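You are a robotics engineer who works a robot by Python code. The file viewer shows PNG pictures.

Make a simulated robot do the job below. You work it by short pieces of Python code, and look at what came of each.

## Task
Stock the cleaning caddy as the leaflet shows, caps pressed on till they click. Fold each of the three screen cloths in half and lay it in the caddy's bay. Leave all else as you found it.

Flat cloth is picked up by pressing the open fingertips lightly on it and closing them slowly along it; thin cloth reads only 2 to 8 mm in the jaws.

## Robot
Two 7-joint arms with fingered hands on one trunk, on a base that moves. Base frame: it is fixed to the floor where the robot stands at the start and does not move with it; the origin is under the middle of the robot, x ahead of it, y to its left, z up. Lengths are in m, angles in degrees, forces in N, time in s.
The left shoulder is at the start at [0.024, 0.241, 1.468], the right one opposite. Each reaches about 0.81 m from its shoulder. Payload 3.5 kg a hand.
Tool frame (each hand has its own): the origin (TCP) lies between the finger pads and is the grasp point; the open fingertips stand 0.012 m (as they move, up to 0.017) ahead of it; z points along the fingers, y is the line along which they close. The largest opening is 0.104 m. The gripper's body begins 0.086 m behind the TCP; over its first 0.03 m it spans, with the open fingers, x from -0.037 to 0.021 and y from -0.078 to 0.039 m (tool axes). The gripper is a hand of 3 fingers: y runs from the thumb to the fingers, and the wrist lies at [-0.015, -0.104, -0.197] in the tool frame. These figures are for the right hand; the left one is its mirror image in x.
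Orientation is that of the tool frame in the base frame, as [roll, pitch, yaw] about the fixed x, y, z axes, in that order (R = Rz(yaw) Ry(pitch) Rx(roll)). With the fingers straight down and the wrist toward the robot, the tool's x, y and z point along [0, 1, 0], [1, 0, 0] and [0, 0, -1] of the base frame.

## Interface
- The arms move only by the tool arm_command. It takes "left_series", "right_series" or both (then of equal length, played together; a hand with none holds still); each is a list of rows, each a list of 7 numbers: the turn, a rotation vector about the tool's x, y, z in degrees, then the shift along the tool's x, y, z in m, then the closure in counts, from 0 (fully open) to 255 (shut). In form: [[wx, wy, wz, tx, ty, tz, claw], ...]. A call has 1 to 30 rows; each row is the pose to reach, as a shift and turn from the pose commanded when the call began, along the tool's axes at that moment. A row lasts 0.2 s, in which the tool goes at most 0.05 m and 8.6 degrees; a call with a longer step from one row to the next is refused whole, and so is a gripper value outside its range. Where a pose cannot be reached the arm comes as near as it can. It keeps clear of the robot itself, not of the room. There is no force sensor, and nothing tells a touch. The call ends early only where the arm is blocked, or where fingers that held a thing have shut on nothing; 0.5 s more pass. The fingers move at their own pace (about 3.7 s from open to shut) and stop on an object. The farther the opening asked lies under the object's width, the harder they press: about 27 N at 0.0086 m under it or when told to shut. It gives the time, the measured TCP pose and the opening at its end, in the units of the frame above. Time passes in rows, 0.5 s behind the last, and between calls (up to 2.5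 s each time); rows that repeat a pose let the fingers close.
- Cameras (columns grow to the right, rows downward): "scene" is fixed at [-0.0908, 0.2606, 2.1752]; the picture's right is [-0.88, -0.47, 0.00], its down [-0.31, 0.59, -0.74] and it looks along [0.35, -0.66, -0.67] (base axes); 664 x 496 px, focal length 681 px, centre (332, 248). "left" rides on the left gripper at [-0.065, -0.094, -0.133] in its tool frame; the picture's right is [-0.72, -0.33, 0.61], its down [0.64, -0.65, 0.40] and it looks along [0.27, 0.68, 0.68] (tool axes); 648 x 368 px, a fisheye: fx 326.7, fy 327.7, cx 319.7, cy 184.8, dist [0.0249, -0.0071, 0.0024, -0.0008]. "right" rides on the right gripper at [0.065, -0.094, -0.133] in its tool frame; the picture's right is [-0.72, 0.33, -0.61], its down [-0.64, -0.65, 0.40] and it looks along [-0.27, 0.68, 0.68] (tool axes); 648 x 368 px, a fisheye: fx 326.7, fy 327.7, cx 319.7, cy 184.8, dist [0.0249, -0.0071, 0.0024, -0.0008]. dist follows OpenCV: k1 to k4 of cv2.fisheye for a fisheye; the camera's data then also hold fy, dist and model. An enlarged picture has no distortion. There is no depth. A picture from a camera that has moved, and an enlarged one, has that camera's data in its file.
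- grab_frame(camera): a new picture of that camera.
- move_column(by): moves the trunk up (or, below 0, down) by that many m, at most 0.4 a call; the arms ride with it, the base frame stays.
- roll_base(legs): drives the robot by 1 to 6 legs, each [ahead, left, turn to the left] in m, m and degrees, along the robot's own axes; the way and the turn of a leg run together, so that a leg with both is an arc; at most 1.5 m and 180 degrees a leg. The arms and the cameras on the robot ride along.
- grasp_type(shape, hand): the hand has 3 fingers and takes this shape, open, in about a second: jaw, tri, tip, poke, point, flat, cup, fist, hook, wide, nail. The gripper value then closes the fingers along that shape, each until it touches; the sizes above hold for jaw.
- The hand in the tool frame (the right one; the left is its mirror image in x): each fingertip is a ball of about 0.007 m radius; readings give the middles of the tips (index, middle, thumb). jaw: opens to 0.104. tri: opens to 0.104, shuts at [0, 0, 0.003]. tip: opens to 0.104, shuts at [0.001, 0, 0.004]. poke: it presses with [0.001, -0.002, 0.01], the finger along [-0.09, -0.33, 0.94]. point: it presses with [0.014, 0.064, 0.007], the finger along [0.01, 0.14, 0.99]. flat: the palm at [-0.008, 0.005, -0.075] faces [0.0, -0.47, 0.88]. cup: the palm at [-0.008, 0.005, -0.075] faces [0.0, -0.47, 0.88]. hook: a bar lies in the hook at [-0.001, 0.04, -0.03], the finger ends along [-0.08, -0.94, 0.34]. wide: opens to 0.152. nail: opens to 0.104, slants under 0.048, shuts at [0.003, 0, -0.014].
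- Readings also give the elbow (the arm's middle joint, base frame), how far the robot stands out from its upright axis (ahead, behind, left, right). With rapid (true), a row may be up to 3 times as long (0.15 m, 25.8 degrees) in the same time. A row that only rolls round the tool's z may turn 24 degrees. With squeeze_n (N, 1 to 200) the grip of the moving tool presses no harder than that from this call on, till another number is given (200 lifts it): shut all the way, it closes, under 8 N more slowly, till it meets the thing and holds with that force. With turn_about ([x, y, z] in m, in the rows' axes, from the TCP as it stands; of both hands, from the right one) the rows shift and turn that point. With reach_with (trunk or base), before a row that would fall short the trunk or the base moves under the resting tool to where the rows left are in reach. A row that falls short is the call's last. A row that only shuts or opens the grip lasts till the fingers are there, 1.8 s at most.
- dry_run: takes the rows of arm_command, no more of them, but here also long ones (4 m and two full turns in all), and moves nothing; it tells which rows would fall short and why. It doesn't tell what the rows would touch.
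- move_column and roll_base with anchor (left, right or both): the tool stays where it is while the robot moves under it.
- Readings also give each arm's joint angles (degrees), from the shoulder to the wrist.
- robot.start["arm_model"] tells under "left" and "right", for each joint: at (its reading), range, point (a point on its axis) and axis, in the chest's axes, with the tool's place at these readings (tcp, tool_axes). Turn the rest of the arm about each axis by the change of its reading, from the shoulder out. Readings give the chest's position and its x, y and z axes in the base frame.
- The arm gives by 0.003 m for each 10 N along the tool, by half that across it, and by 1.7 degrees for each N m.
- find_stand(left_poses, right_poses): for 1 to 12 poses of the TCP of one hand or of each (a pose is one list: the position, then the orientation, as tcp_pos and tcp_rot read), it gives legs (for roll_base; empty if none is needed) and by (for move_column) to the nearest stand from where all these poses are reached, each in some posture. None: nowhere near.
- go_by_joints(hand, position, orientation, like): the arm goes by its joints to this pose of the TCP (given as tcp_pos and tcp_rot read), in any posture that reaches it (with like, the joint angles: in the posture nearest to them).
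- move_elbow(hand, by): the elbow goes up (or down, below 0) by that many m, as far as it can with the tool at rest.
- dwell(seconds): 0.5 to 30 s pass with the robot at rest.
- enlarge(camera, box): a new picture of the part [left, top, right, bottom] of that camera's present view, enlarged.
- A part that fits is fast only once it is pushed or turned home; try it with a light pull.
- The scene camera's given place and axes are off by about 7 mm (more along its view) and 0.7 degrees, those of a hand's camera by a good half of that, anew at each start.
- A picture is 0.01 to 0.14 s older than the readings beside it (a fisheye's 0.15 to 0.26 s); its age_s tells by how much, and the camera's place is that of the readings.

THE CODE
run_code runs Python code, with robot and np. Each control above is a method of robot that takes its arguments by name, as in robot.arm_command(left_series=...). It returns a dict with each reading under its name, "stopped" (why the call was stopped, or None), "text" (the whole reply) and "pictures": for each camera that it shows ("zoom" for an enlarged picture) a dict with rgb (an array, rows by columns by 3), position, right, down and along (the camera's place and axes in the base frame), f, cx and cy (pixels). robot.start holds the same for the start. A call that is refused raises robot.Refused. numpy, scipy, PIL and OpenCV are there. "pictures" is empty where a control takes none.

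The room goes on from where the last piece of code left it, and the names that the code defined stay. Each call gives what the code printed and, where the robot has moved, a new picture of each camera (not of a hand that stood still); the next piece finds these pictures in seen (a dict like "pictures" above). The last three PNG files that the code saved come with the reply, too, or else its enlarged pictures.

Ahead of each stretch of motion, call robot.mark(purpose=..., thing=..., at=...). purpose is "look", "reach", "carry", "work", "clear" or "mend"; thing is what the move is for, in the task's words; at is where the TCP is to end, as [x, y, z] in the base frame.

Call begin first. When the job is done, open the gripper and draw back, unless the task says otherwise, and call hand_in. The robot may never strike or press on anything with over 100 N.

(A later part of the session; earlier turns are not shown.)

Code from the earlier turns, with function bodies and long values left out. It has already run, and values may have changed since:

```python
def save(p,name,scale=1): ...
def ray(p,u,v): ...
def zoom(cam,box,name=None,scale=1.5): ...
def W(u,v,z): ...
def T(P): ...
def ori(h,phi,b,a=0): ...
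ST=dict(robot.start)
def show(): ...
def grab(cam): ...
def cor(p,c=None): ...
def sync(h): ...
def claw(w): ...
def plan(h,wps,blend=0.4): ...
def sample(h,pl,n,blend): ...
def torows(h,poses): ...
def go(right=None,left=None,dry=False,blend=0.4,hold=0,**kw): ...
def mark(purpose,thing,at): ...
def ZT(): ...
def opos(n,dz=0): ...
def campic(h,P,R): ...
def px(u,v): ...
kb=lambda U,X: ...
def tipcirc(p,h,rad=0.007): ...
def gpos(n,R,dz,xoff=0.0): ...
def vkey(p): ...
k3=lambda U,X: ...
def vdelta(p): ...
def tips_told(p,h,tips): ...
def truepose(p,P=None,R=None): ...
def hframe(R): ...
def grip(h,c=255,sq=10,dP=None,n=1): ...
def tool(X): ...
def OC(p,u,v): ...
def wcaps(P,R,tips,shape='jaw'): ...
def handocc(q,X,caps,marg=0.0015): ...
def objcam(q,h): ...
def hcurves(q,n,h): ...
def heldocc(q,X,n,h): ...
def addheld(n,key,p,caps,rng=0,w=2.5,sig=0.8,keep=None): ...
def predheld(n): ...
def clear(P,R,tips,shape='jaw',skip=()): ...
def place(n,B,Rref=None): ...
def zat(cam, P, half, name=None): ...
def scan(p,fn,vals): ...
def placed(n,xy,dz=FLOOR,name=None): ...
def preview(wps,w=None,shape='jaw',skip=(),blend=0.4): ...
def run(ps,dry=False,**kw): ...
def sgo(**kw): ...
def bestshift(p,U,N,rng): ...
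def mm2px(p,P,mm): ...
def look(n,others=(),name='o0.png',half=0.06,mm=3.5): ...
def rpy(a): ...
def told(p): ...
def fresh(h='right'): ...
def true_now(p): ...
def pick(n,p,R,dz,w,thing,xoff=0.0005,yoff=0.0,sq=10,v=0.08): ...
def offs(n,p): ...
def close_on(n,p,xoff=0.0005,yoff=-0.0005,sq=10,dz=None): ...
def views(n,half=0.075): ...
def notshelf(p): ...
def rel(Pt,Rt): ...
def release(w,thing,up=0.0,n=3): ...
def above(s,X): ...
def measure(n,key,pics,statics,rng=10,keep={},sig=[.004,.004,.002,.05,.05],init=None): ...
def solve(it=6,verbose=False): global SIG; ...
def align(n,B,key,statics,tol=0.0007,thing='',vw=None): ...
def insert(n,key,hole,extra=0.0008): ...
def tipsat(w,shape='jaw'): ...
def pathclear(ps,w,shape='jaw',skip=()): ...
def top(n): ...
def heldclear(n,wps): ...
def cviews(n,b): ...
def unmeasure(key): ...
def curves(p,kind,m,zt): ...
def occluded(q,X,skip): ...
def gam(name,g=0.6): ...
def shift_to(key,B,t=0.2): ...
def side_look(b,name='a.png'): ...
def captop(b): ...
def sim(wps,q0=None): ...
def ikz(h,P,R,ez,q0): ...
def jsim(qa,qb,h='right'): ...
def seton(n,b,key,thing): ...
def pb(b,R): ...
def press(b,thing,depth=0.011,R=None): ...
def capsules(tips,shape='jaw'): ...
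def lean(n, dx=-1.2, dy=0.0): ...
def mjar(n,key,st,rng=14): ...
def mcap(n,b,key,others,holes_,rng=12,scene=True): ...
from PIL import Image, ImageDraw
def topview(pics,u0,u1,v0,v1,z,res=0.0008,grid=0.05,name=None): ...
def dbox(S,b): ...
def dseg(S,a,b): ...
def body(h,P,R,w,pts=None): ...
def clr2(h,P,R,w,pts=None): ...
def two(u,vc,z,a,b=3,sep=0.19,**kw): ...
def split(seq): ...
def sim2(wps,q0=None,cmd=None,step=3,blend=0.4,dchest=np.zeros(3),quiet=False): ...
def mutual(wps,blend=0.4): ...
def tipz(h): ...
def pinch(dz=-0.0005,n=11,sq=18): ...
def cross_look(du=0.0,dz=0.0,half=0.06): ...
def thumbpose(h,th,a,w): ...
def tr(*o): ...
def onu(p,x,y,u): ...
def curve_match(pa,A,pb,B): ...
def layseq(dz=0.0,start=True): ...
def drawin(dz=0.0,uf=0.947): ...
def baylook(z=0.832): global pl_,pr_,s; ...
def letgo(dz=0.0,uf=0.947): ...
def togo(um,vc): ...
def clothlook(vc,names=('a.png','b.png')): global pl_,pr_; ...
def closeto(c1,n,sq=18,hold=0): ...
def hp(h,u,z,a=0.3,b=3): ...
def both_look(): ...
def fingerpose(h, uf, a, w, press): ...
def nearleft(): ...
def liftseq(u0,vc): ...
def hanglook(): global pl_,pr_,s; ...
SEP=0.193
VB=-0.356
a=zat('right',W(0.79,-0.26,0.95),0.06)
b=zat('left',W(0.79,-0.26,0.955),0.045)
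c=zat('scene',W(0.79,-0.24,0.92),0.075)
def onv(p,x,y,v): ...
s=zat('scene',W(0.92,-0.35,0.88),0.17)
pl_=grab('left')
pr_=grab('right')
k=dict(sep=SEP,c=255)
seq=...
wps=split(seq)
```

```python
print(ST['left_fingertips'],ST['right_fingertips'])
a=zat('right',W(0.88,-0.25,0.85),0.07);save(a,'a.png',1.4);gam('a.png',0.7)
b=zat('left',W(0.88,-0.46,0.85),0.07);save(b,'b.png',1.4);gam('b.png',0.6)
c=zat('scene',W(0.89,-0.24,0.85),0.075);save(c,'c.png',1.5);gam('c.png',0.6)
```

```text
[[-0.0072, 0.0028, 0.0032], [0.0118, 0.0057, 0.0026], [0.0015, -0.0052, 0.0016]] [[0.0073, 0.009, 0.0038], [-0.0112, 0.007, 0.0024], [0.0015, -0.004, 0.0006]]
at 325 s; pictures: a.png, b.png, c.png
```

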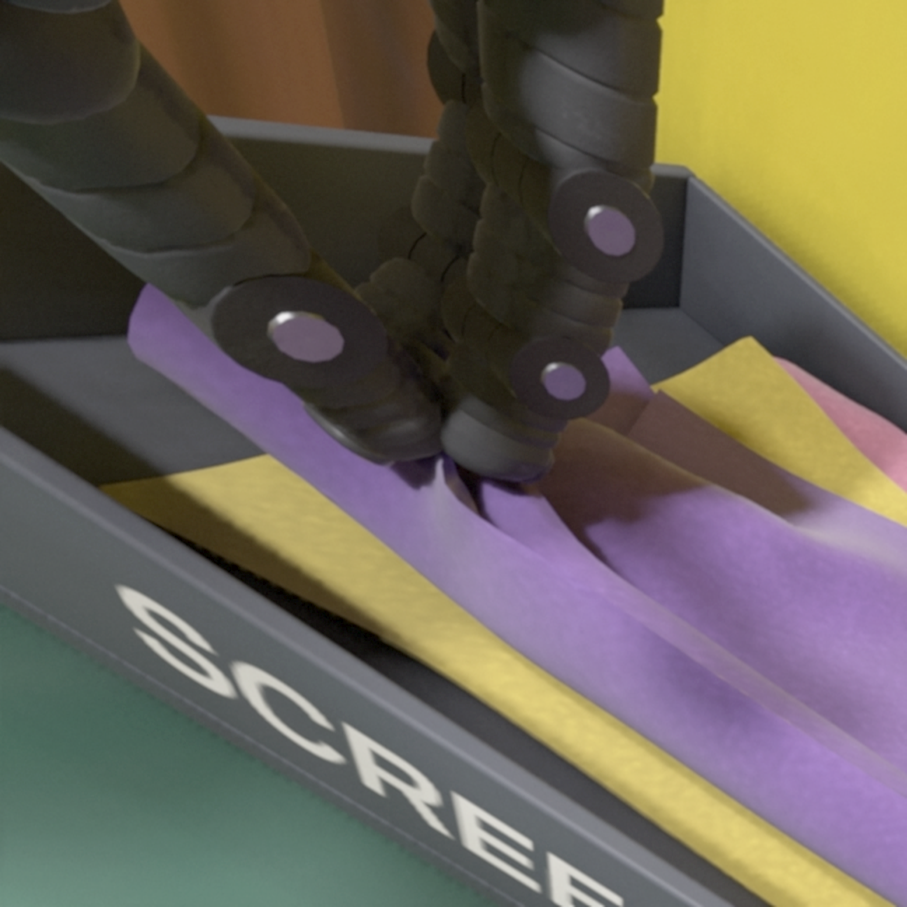

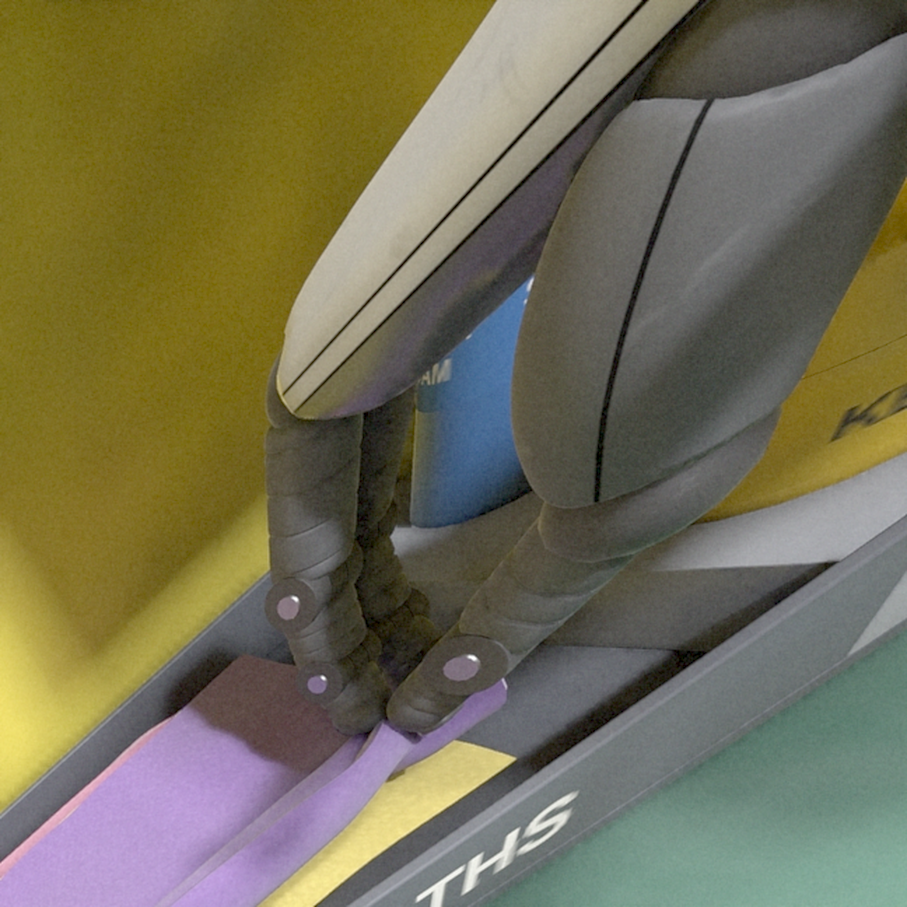

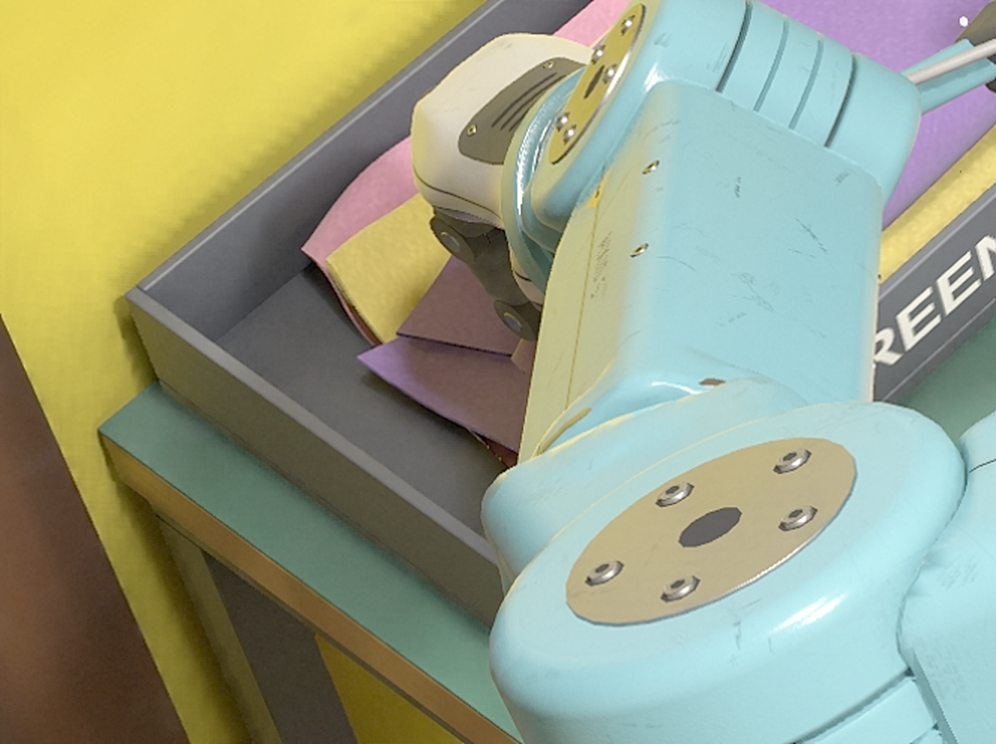

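```python
k=dict(sep=SEP)
seq=[two(0.846,VB,0.877,4,c=255,t=0.6,**k)]
wps=split(seq);sim2(wps,quiet=True)
mark('carry','purple screen cloth',wps['right'][-1]['P'])
sgo(**wps,blend=0.2)
seq=[two(0.848,VB,0.879,4,c=claw(0.013),t=0.3,**k),two(0.850,VB,0.884,4,c=claw(0.022),t=0.4,**k),two(0.848,VB,0.905,6,c=claw(0.032),t=0.4,**k),two(0.835,VB,0.93,12,b=6,c=claw(0.04),t=0.4,**k)]
wps=split(seq);sim2(wps,quiet=True)
mark('clear','purple screen cloth',wps['right'][-1]['P'])
sgo(**wps,blend=0.2)
baylook(0.84)
```

```text
left 5 rows, max step 1.1 {'front': 9, 'table': 39}
right 5 rows, max step 1.4 {'front': 9, 'table': 39}
NOTE ["left joints allow a turn about the tool's z of: [20.0, -150.0]", "right joints allow a turn about the tool's z of: [20.0, -60.0]"]
right at [ 0.8462 -0.4526  0.8766] err mm [ 0.2 -0.1 -0.4] deg [ 0.11 -0.09  0.19] open 0.0054 elb [ 0.6244 -0.7353  1.103 ] chest z 1.2374 t 326.0
left at [ 0.8456 -0.2597  0.8755] err mm [-0.4 -0.2 -1.5] deg [-0.11 -0.49  0.04] open 0.0 elb [ 0.5185 -0.0897  1.183 ] chest z 1.2374 t 326.0
left 10 rows, max step 3.3 {'front': 7}
right 10 rows, max step 5.0 {'front': 7, 'shelf': 31}
NOTE ["left joints allow a turn about the tool's z of: [20.0, -140.0]", "right joints allow a turn about the tool's z of: [40.0, -70.0]"]
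right at [ 0.8343 -0.4529  0.9297] err mm [-0.7 -0.4 -0.3] deg [ 0.14 -0.23  0.02] open 0.0392 elb [ 0.6374 -0.7627  1.117 ] chest z 1.2379 t 328.7
left at [ 0.8341 -0.2596  0.9288] err mm [-0.9 -0.1 -1.2] deg [-0.03 -0.13 -0.03] open 0.0378 elb [ 0.4831 -0.0674  1.199 ] chest z 1.2379 t 328.7
at 329 s; pictures: scene, right, left, c.png, a.png, b.png
```

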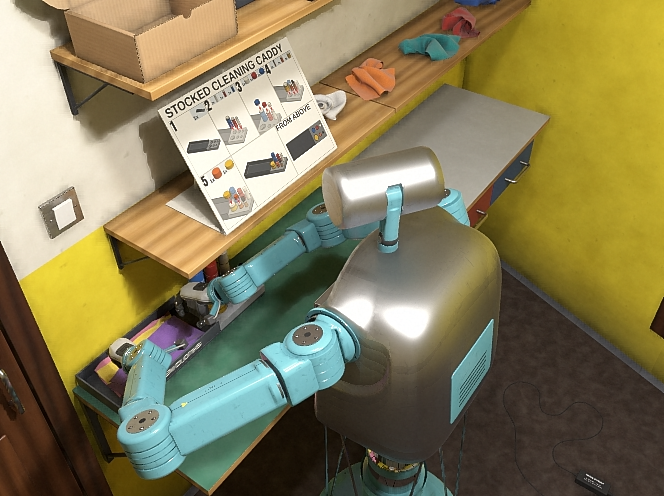

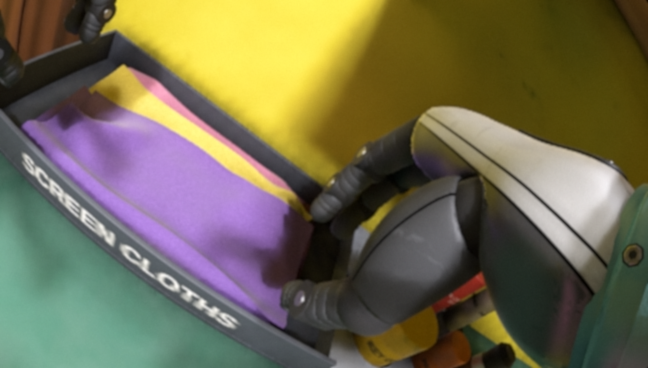

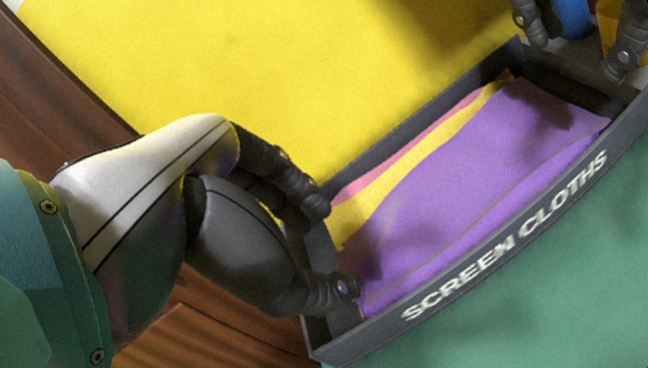

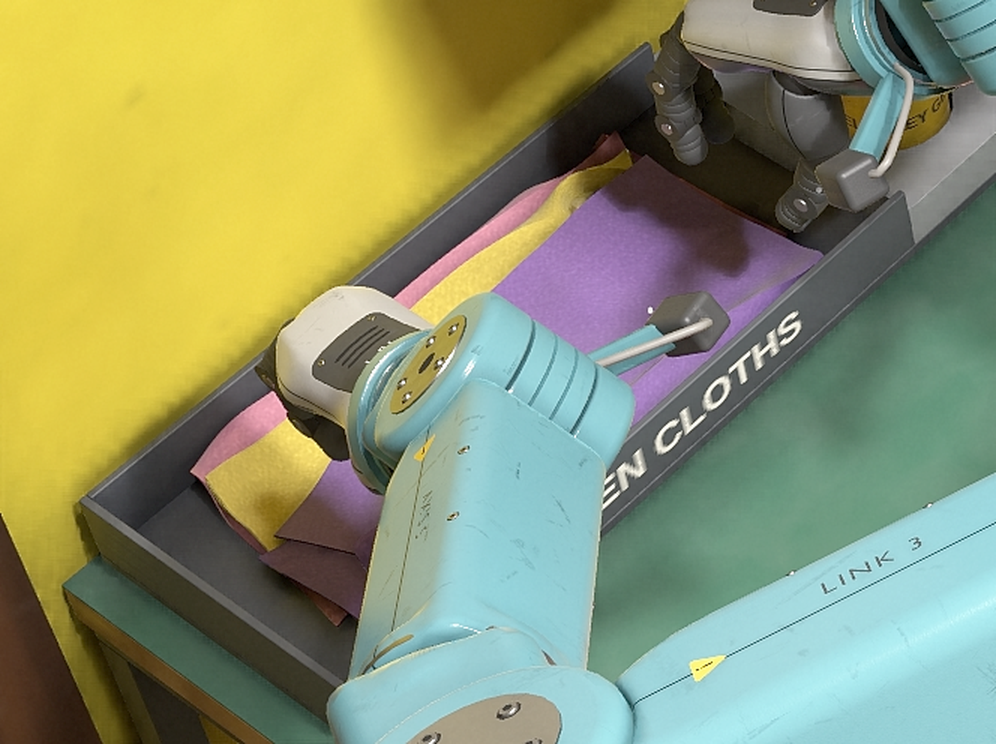

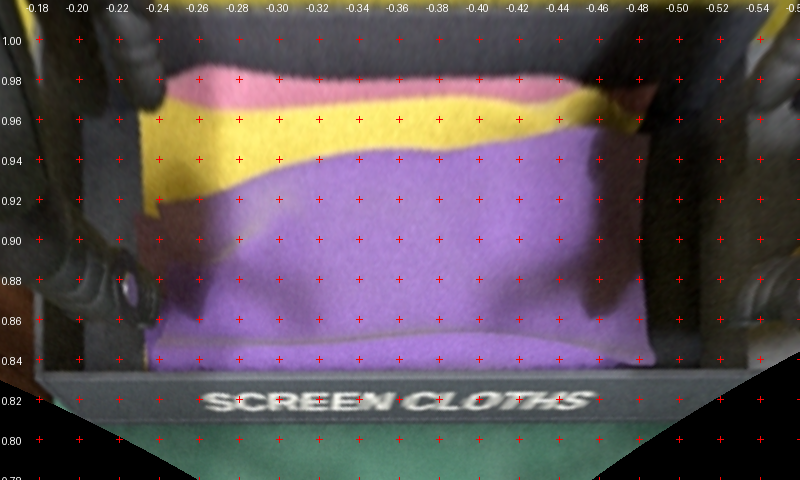

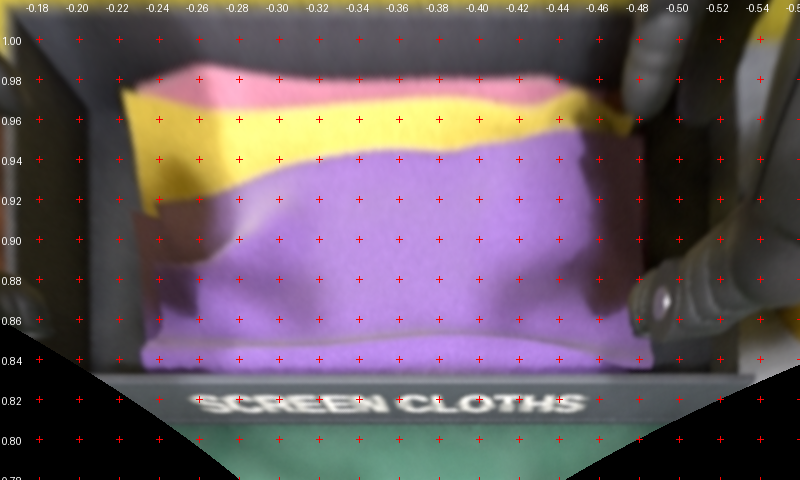

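```python
a=zat('right',W(0.875,-0.255,0.845),0.055);save(a,'a.png',1.4);gam('a.png',0.7)
b=zat('left',W(0.875,-0.25,0.845),0.055);b2=zat('left',W(0.885,-0.47,0.845),0.07)
Image.fromarray(np.hstack([b['rgb'],b2['rgb']])).resize((1800,900)).save('b.png');gam('b.png',0.6)
c=zat('scene',W(0.88,-0.24,0.845),0.06);c2=zat('scene',W(0.89,-0.47,0.845),0.07)
Image.fromarray(np.hstack([c['rgb'],c2['rgb']])).resize((1800,672)).save('c.png');gam('c.png',0.6)
```

```text
at 329 s; pictures: a.png, b.png, c.png
```

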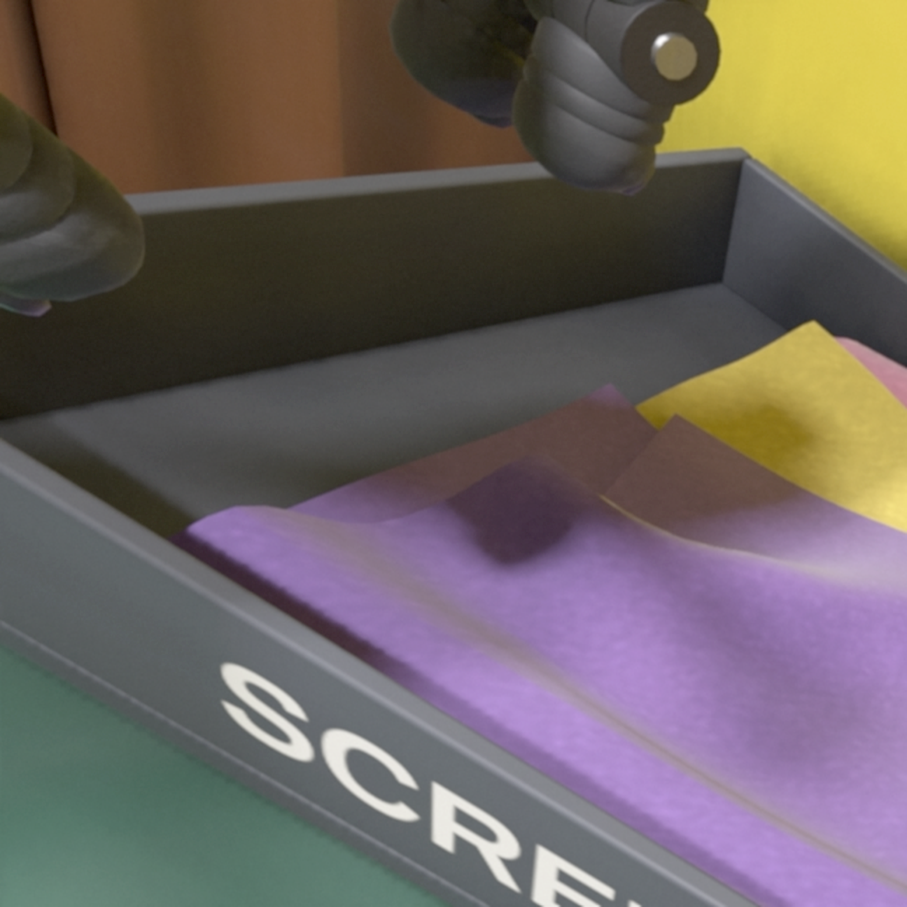

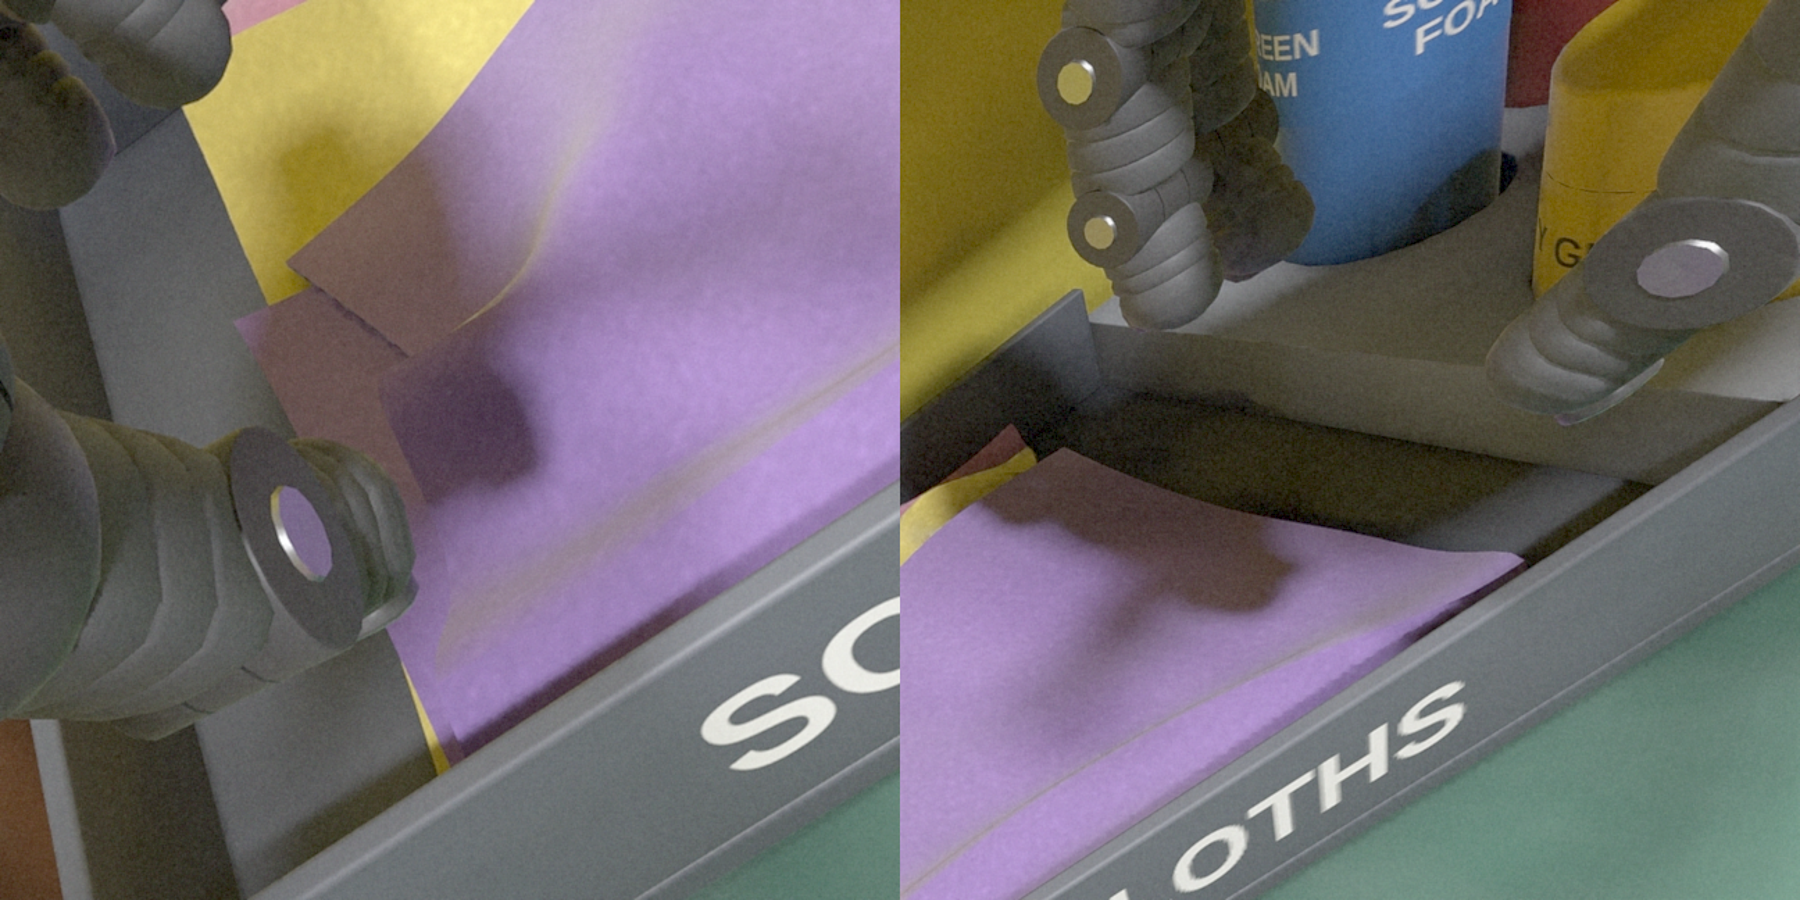

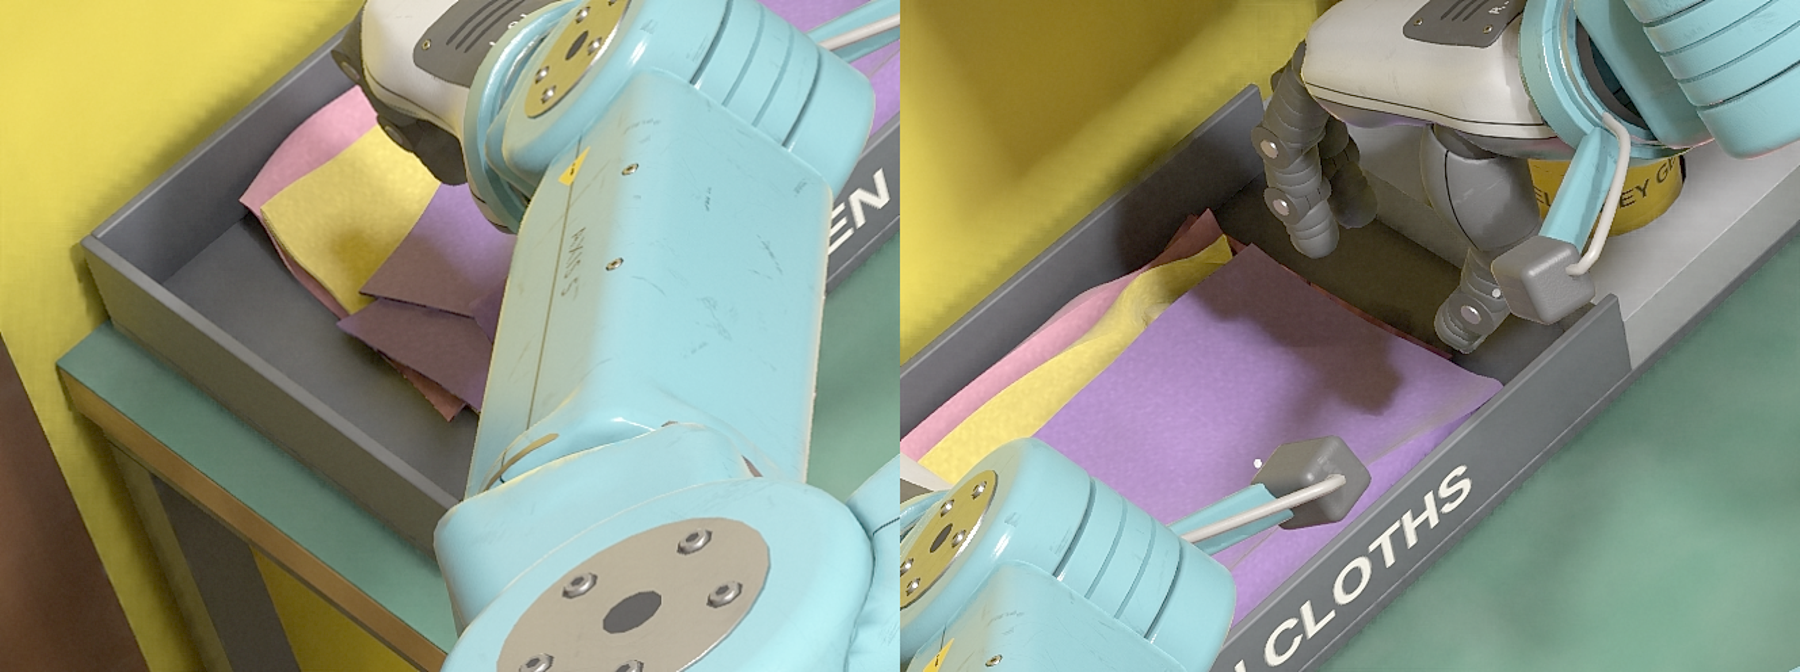

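```python
wps={'left':[dict(P=W(0.78,-0.235,0.95),R=ori('left',0,6,12),c=claw(0.065),t=0.6),dict(P=W(0.70,-0.17,0.965),R=ori('left',0,6,10),c=0,t=1.0)],
     'right':[dict(P=W(0.78,-0.49,0.95),R=ori('right',0,6,12),c=claw(0.065),t=0.6),dict(P=W(0.715,-0.635,0.96),R=ori('right',0,6,10),c=0,t=1.0)]}
sim2(wps,quiet=True)
mark('clear','cleaning caddy',wps['right'][-1]['P'])
sgo(**wps,hold=2)
show()
a=zat('right',W(0.89,-0.46,0.845),0.075);save(a,'a.png',1.5);gam('a.png',0.7)
s=zat('scene',W(0.90,-0.44,0.86),0.24);save(s,'c.png',1.8);gam('c.png',0.8)
b=zat('right',W(0.90,-0.62,0.89),0.09);save(b,'b.png',1.6);gam('b.png',0.65)
```

```text
left 10 rows, max step 4.6 {}
right 10 rows, max step 7.4 {'shelf': 31}
NOTE ["left joints allow a turn about the tool's z of: [0.0, -130.0]", "right joints allow a turn about the tool's z of: [20.0, -80.0]"]
right at [ 0.7152 -0.6356  0.9589] err mm [ 0.2 -0.6 -1.1] deg [ 0.1  -0.34  0.22] open 0.0983 elb [ 0.6132 -0.9499  1.117 ] chest z 1.2373 t 331.3
left at [ 0.6991 -0.1701  0.9635] err mm [-0.9 -0.1 -1.5] deg [ 0.1  -0.45 -0.01] open 0.098 elb [ 0.3197 -0.0399  1.241 ] chest z 1.2373 t 331.3
left T [ 0.6991 -0.1701  0.9635] rot [169.5, 5.8, 80.9] open 0.098 q [79.6, 101.7, -97.9, 128.1, 42.6, -28.0, 54.0] elb [ 0.3197 -0.0399  1.241 ]
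right T [ 0.7152 -0.6356  0.9589] rot [169.6, -6.0, 83.3] open 0.0983 q [70.3, 31.3, -90.1, 134.2, 16.9, -98.0, 98.0] elb [ 0.6132 -0.9499  1.117 ]
t 331.3 base [0.2233, -0.6158, -6.9] chest [ 0.3417 -0.5812  1.2373] [0.48, 0.24, 0.6, 0.43]
at 331 s; pictures: scene, right, left, a.png, c.png, b.png
```

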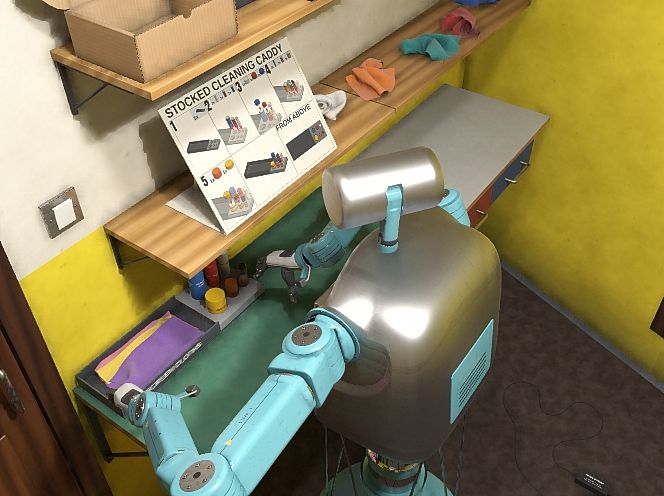

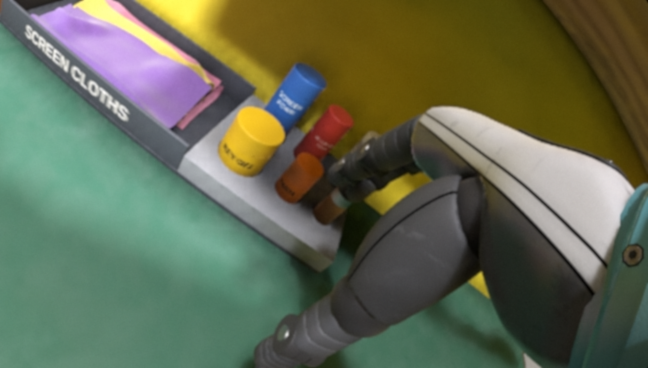

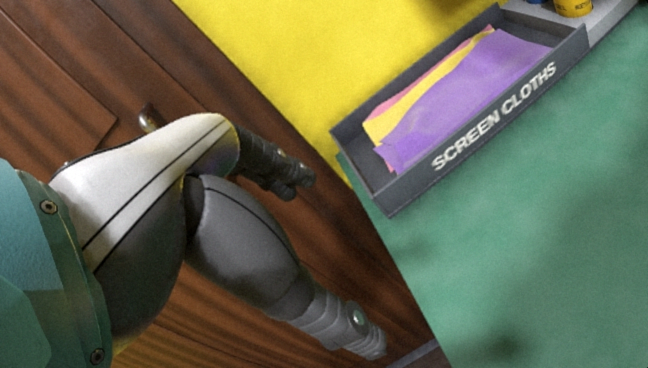

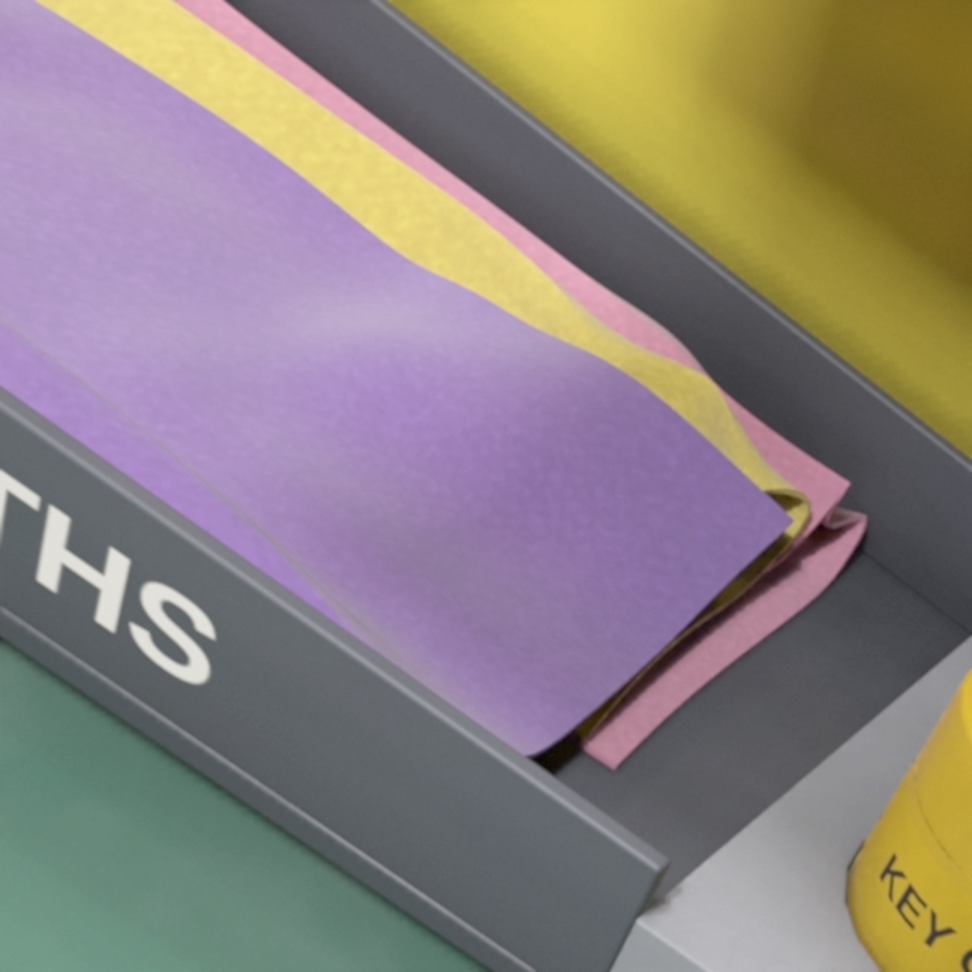

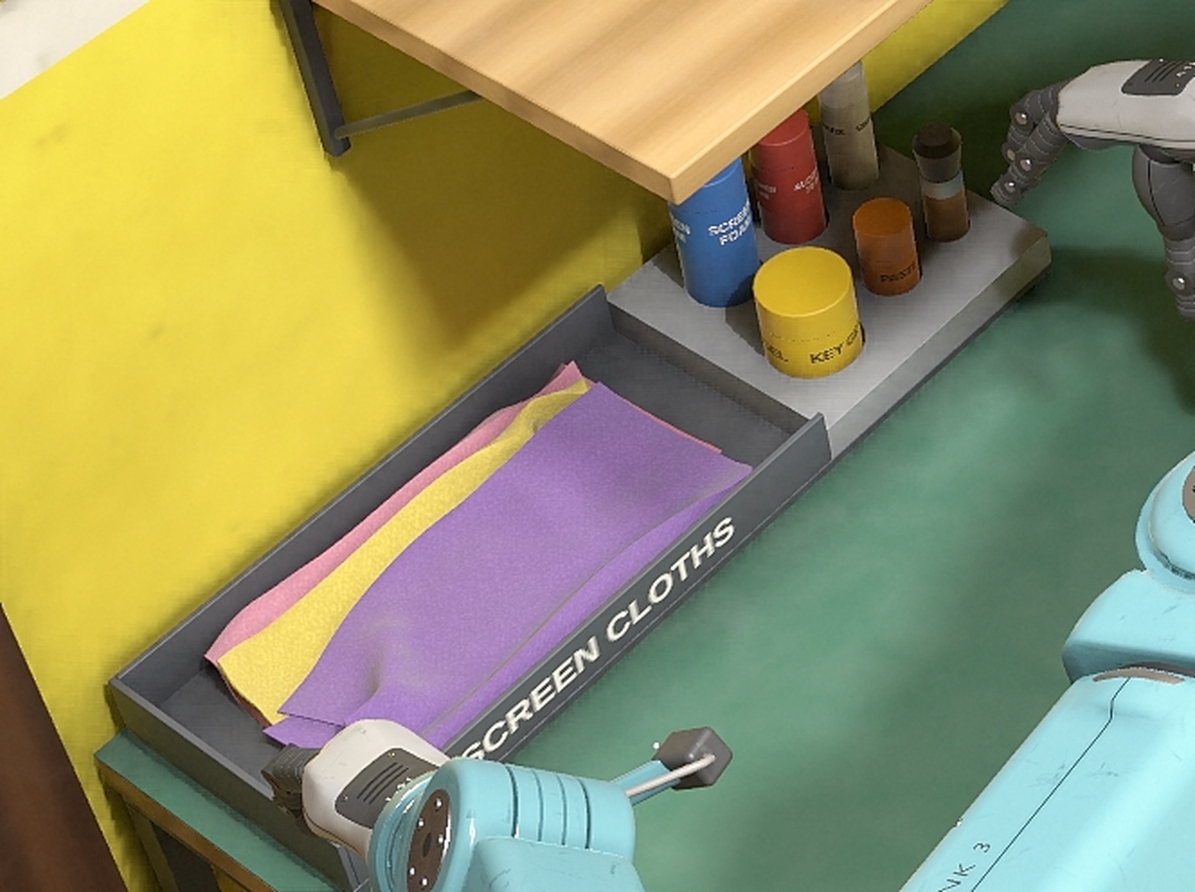

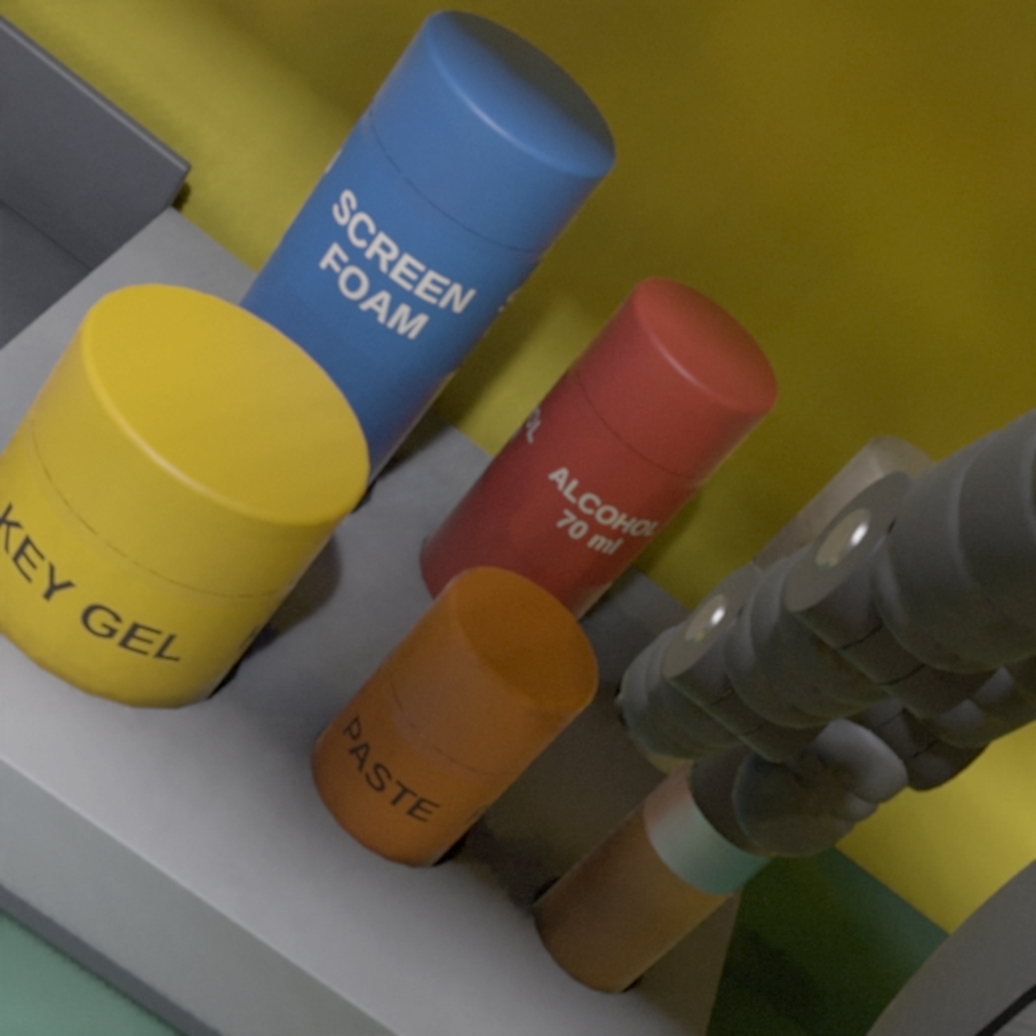

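```python
print('purple top far-right corner');A=tr((a,793/1.5,522/1.5),(s,594/1.8,382/1.8))
print('purple fold right end');B_=tr((a,535/1.5,755/1.5),(s,751/1.8,467/1.8));print(np.linalg.norm(A-B_))
l=zat('left',W(0.885,-0.25,0.845),0.07);save(l,'a.png',1.5);gam('a.png',0.7)
l2=zat('left',W(0.92,-0.63,0.89),0.08);save(l2,'b.png',1.5);gam('b.png',0.65)
now=grab('scene');st0=robot.start['pictures']['scene']['rgb'] if 'pictures' in robot.start else robot.start['scene']['rgb']
Image.fromarray(np.hstack([np.asarray(st0),np.asarray(now['rgb'])])).resize((1992,744)).save('c.png')
```

```text
purple top far-right corner
[ 0.9466 -0.4788  0.8442] [0.0007, 0.0007]
purple fold right end
[ 0.8421 -0.4885  0.8406] [0.0022, 0.0022]
0.10502932463237633
at 331 s; pictures: a.png, b.png, c.png
```

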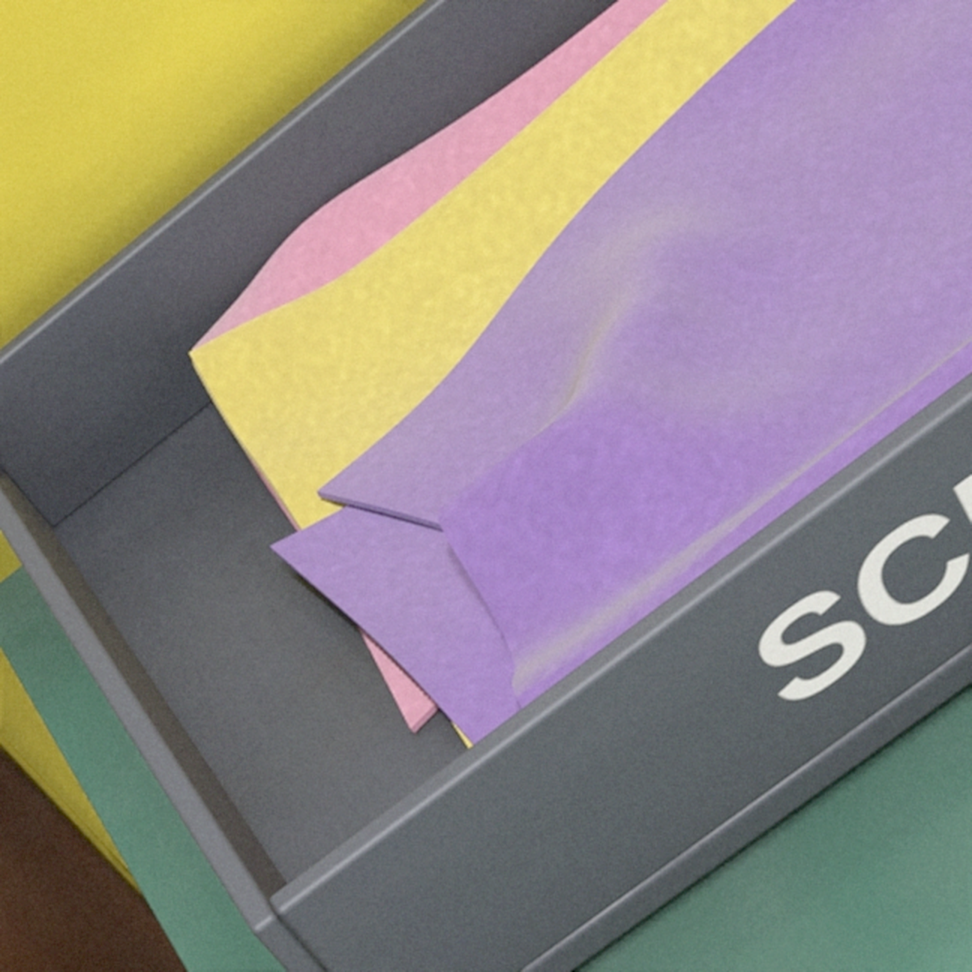

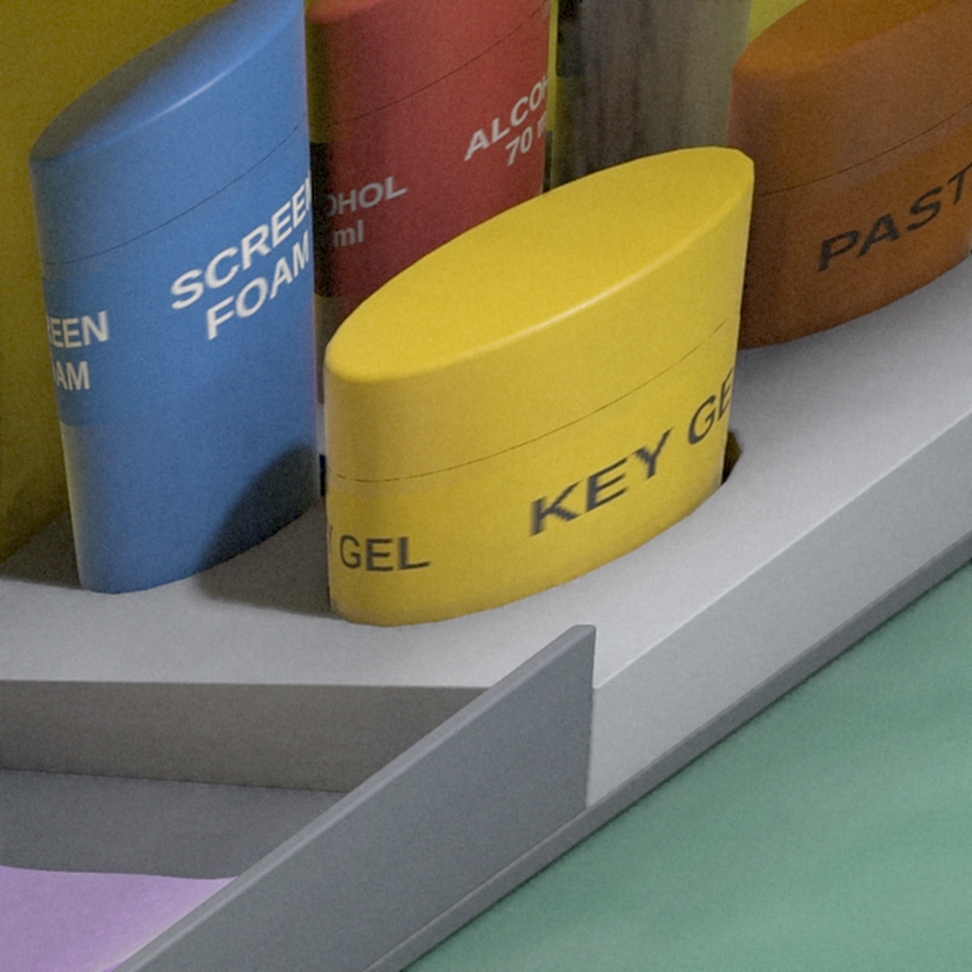

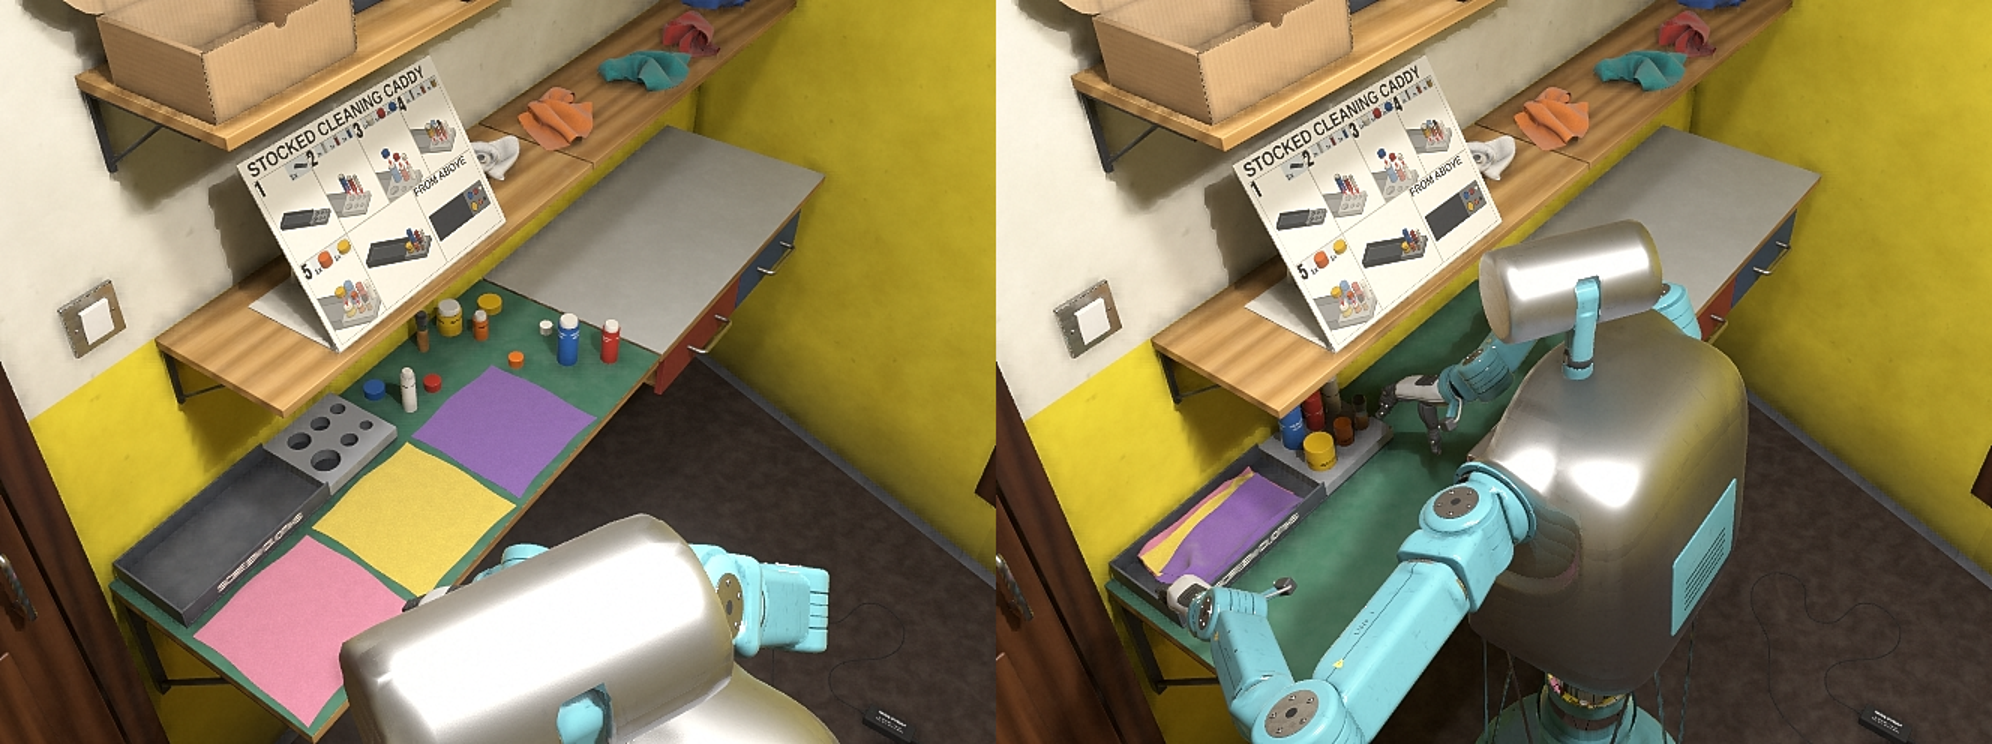

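```python
w_=zat('left',captop('whiteC')-[0,0,0.018],0.035);save(w_,'a.png',1.3);gam('a.png',0.6)
w2=zat('right',captop('whiteC')-[0,0,0.018],0.035);save(w2,'b.png',1.3);gam('b.png',0.6)
z_=zoom('scene',[235,105,345,190]);save(z_,'c.png',1.6)
```

```text
Traceback (most recent call last):
  File "code171", line 1, in <module>
    w_=zat('left',captop('whiteC')-[0,0,0.018],0.035);save(w_,'a.png',1.3);gam('a.png',0.6)
  File "code31", line 34, in zat
    return zoom(cam,box,name)
  File "code10", line 16, in zoom
    r=robot.enlarge(camera=cam,box=[int(round(b)) for b in box]); z=r['pictures']['zoom']; z['cam']=cam
Refused: -24 is not a number from 0 to 368
at 331 s; pictures: none, as the robot has not moved
```

```python
w_=zat('scene',captop('whiteC')-[0,0,0.03],0.06);save(w_,'a.png',1.5);gam('a.png',0.55)
w2=zat('right',captop('whiteC')-[0,0,0.018],0.035);save(w2,'b.png',1.2);gam('b.png',0.6)
z_=zoom('scene',[235,105,345,190]);save(z_,'c.png',1.6)
```

```text
at 331 s; pictures: a.png, b.png, c.png
```

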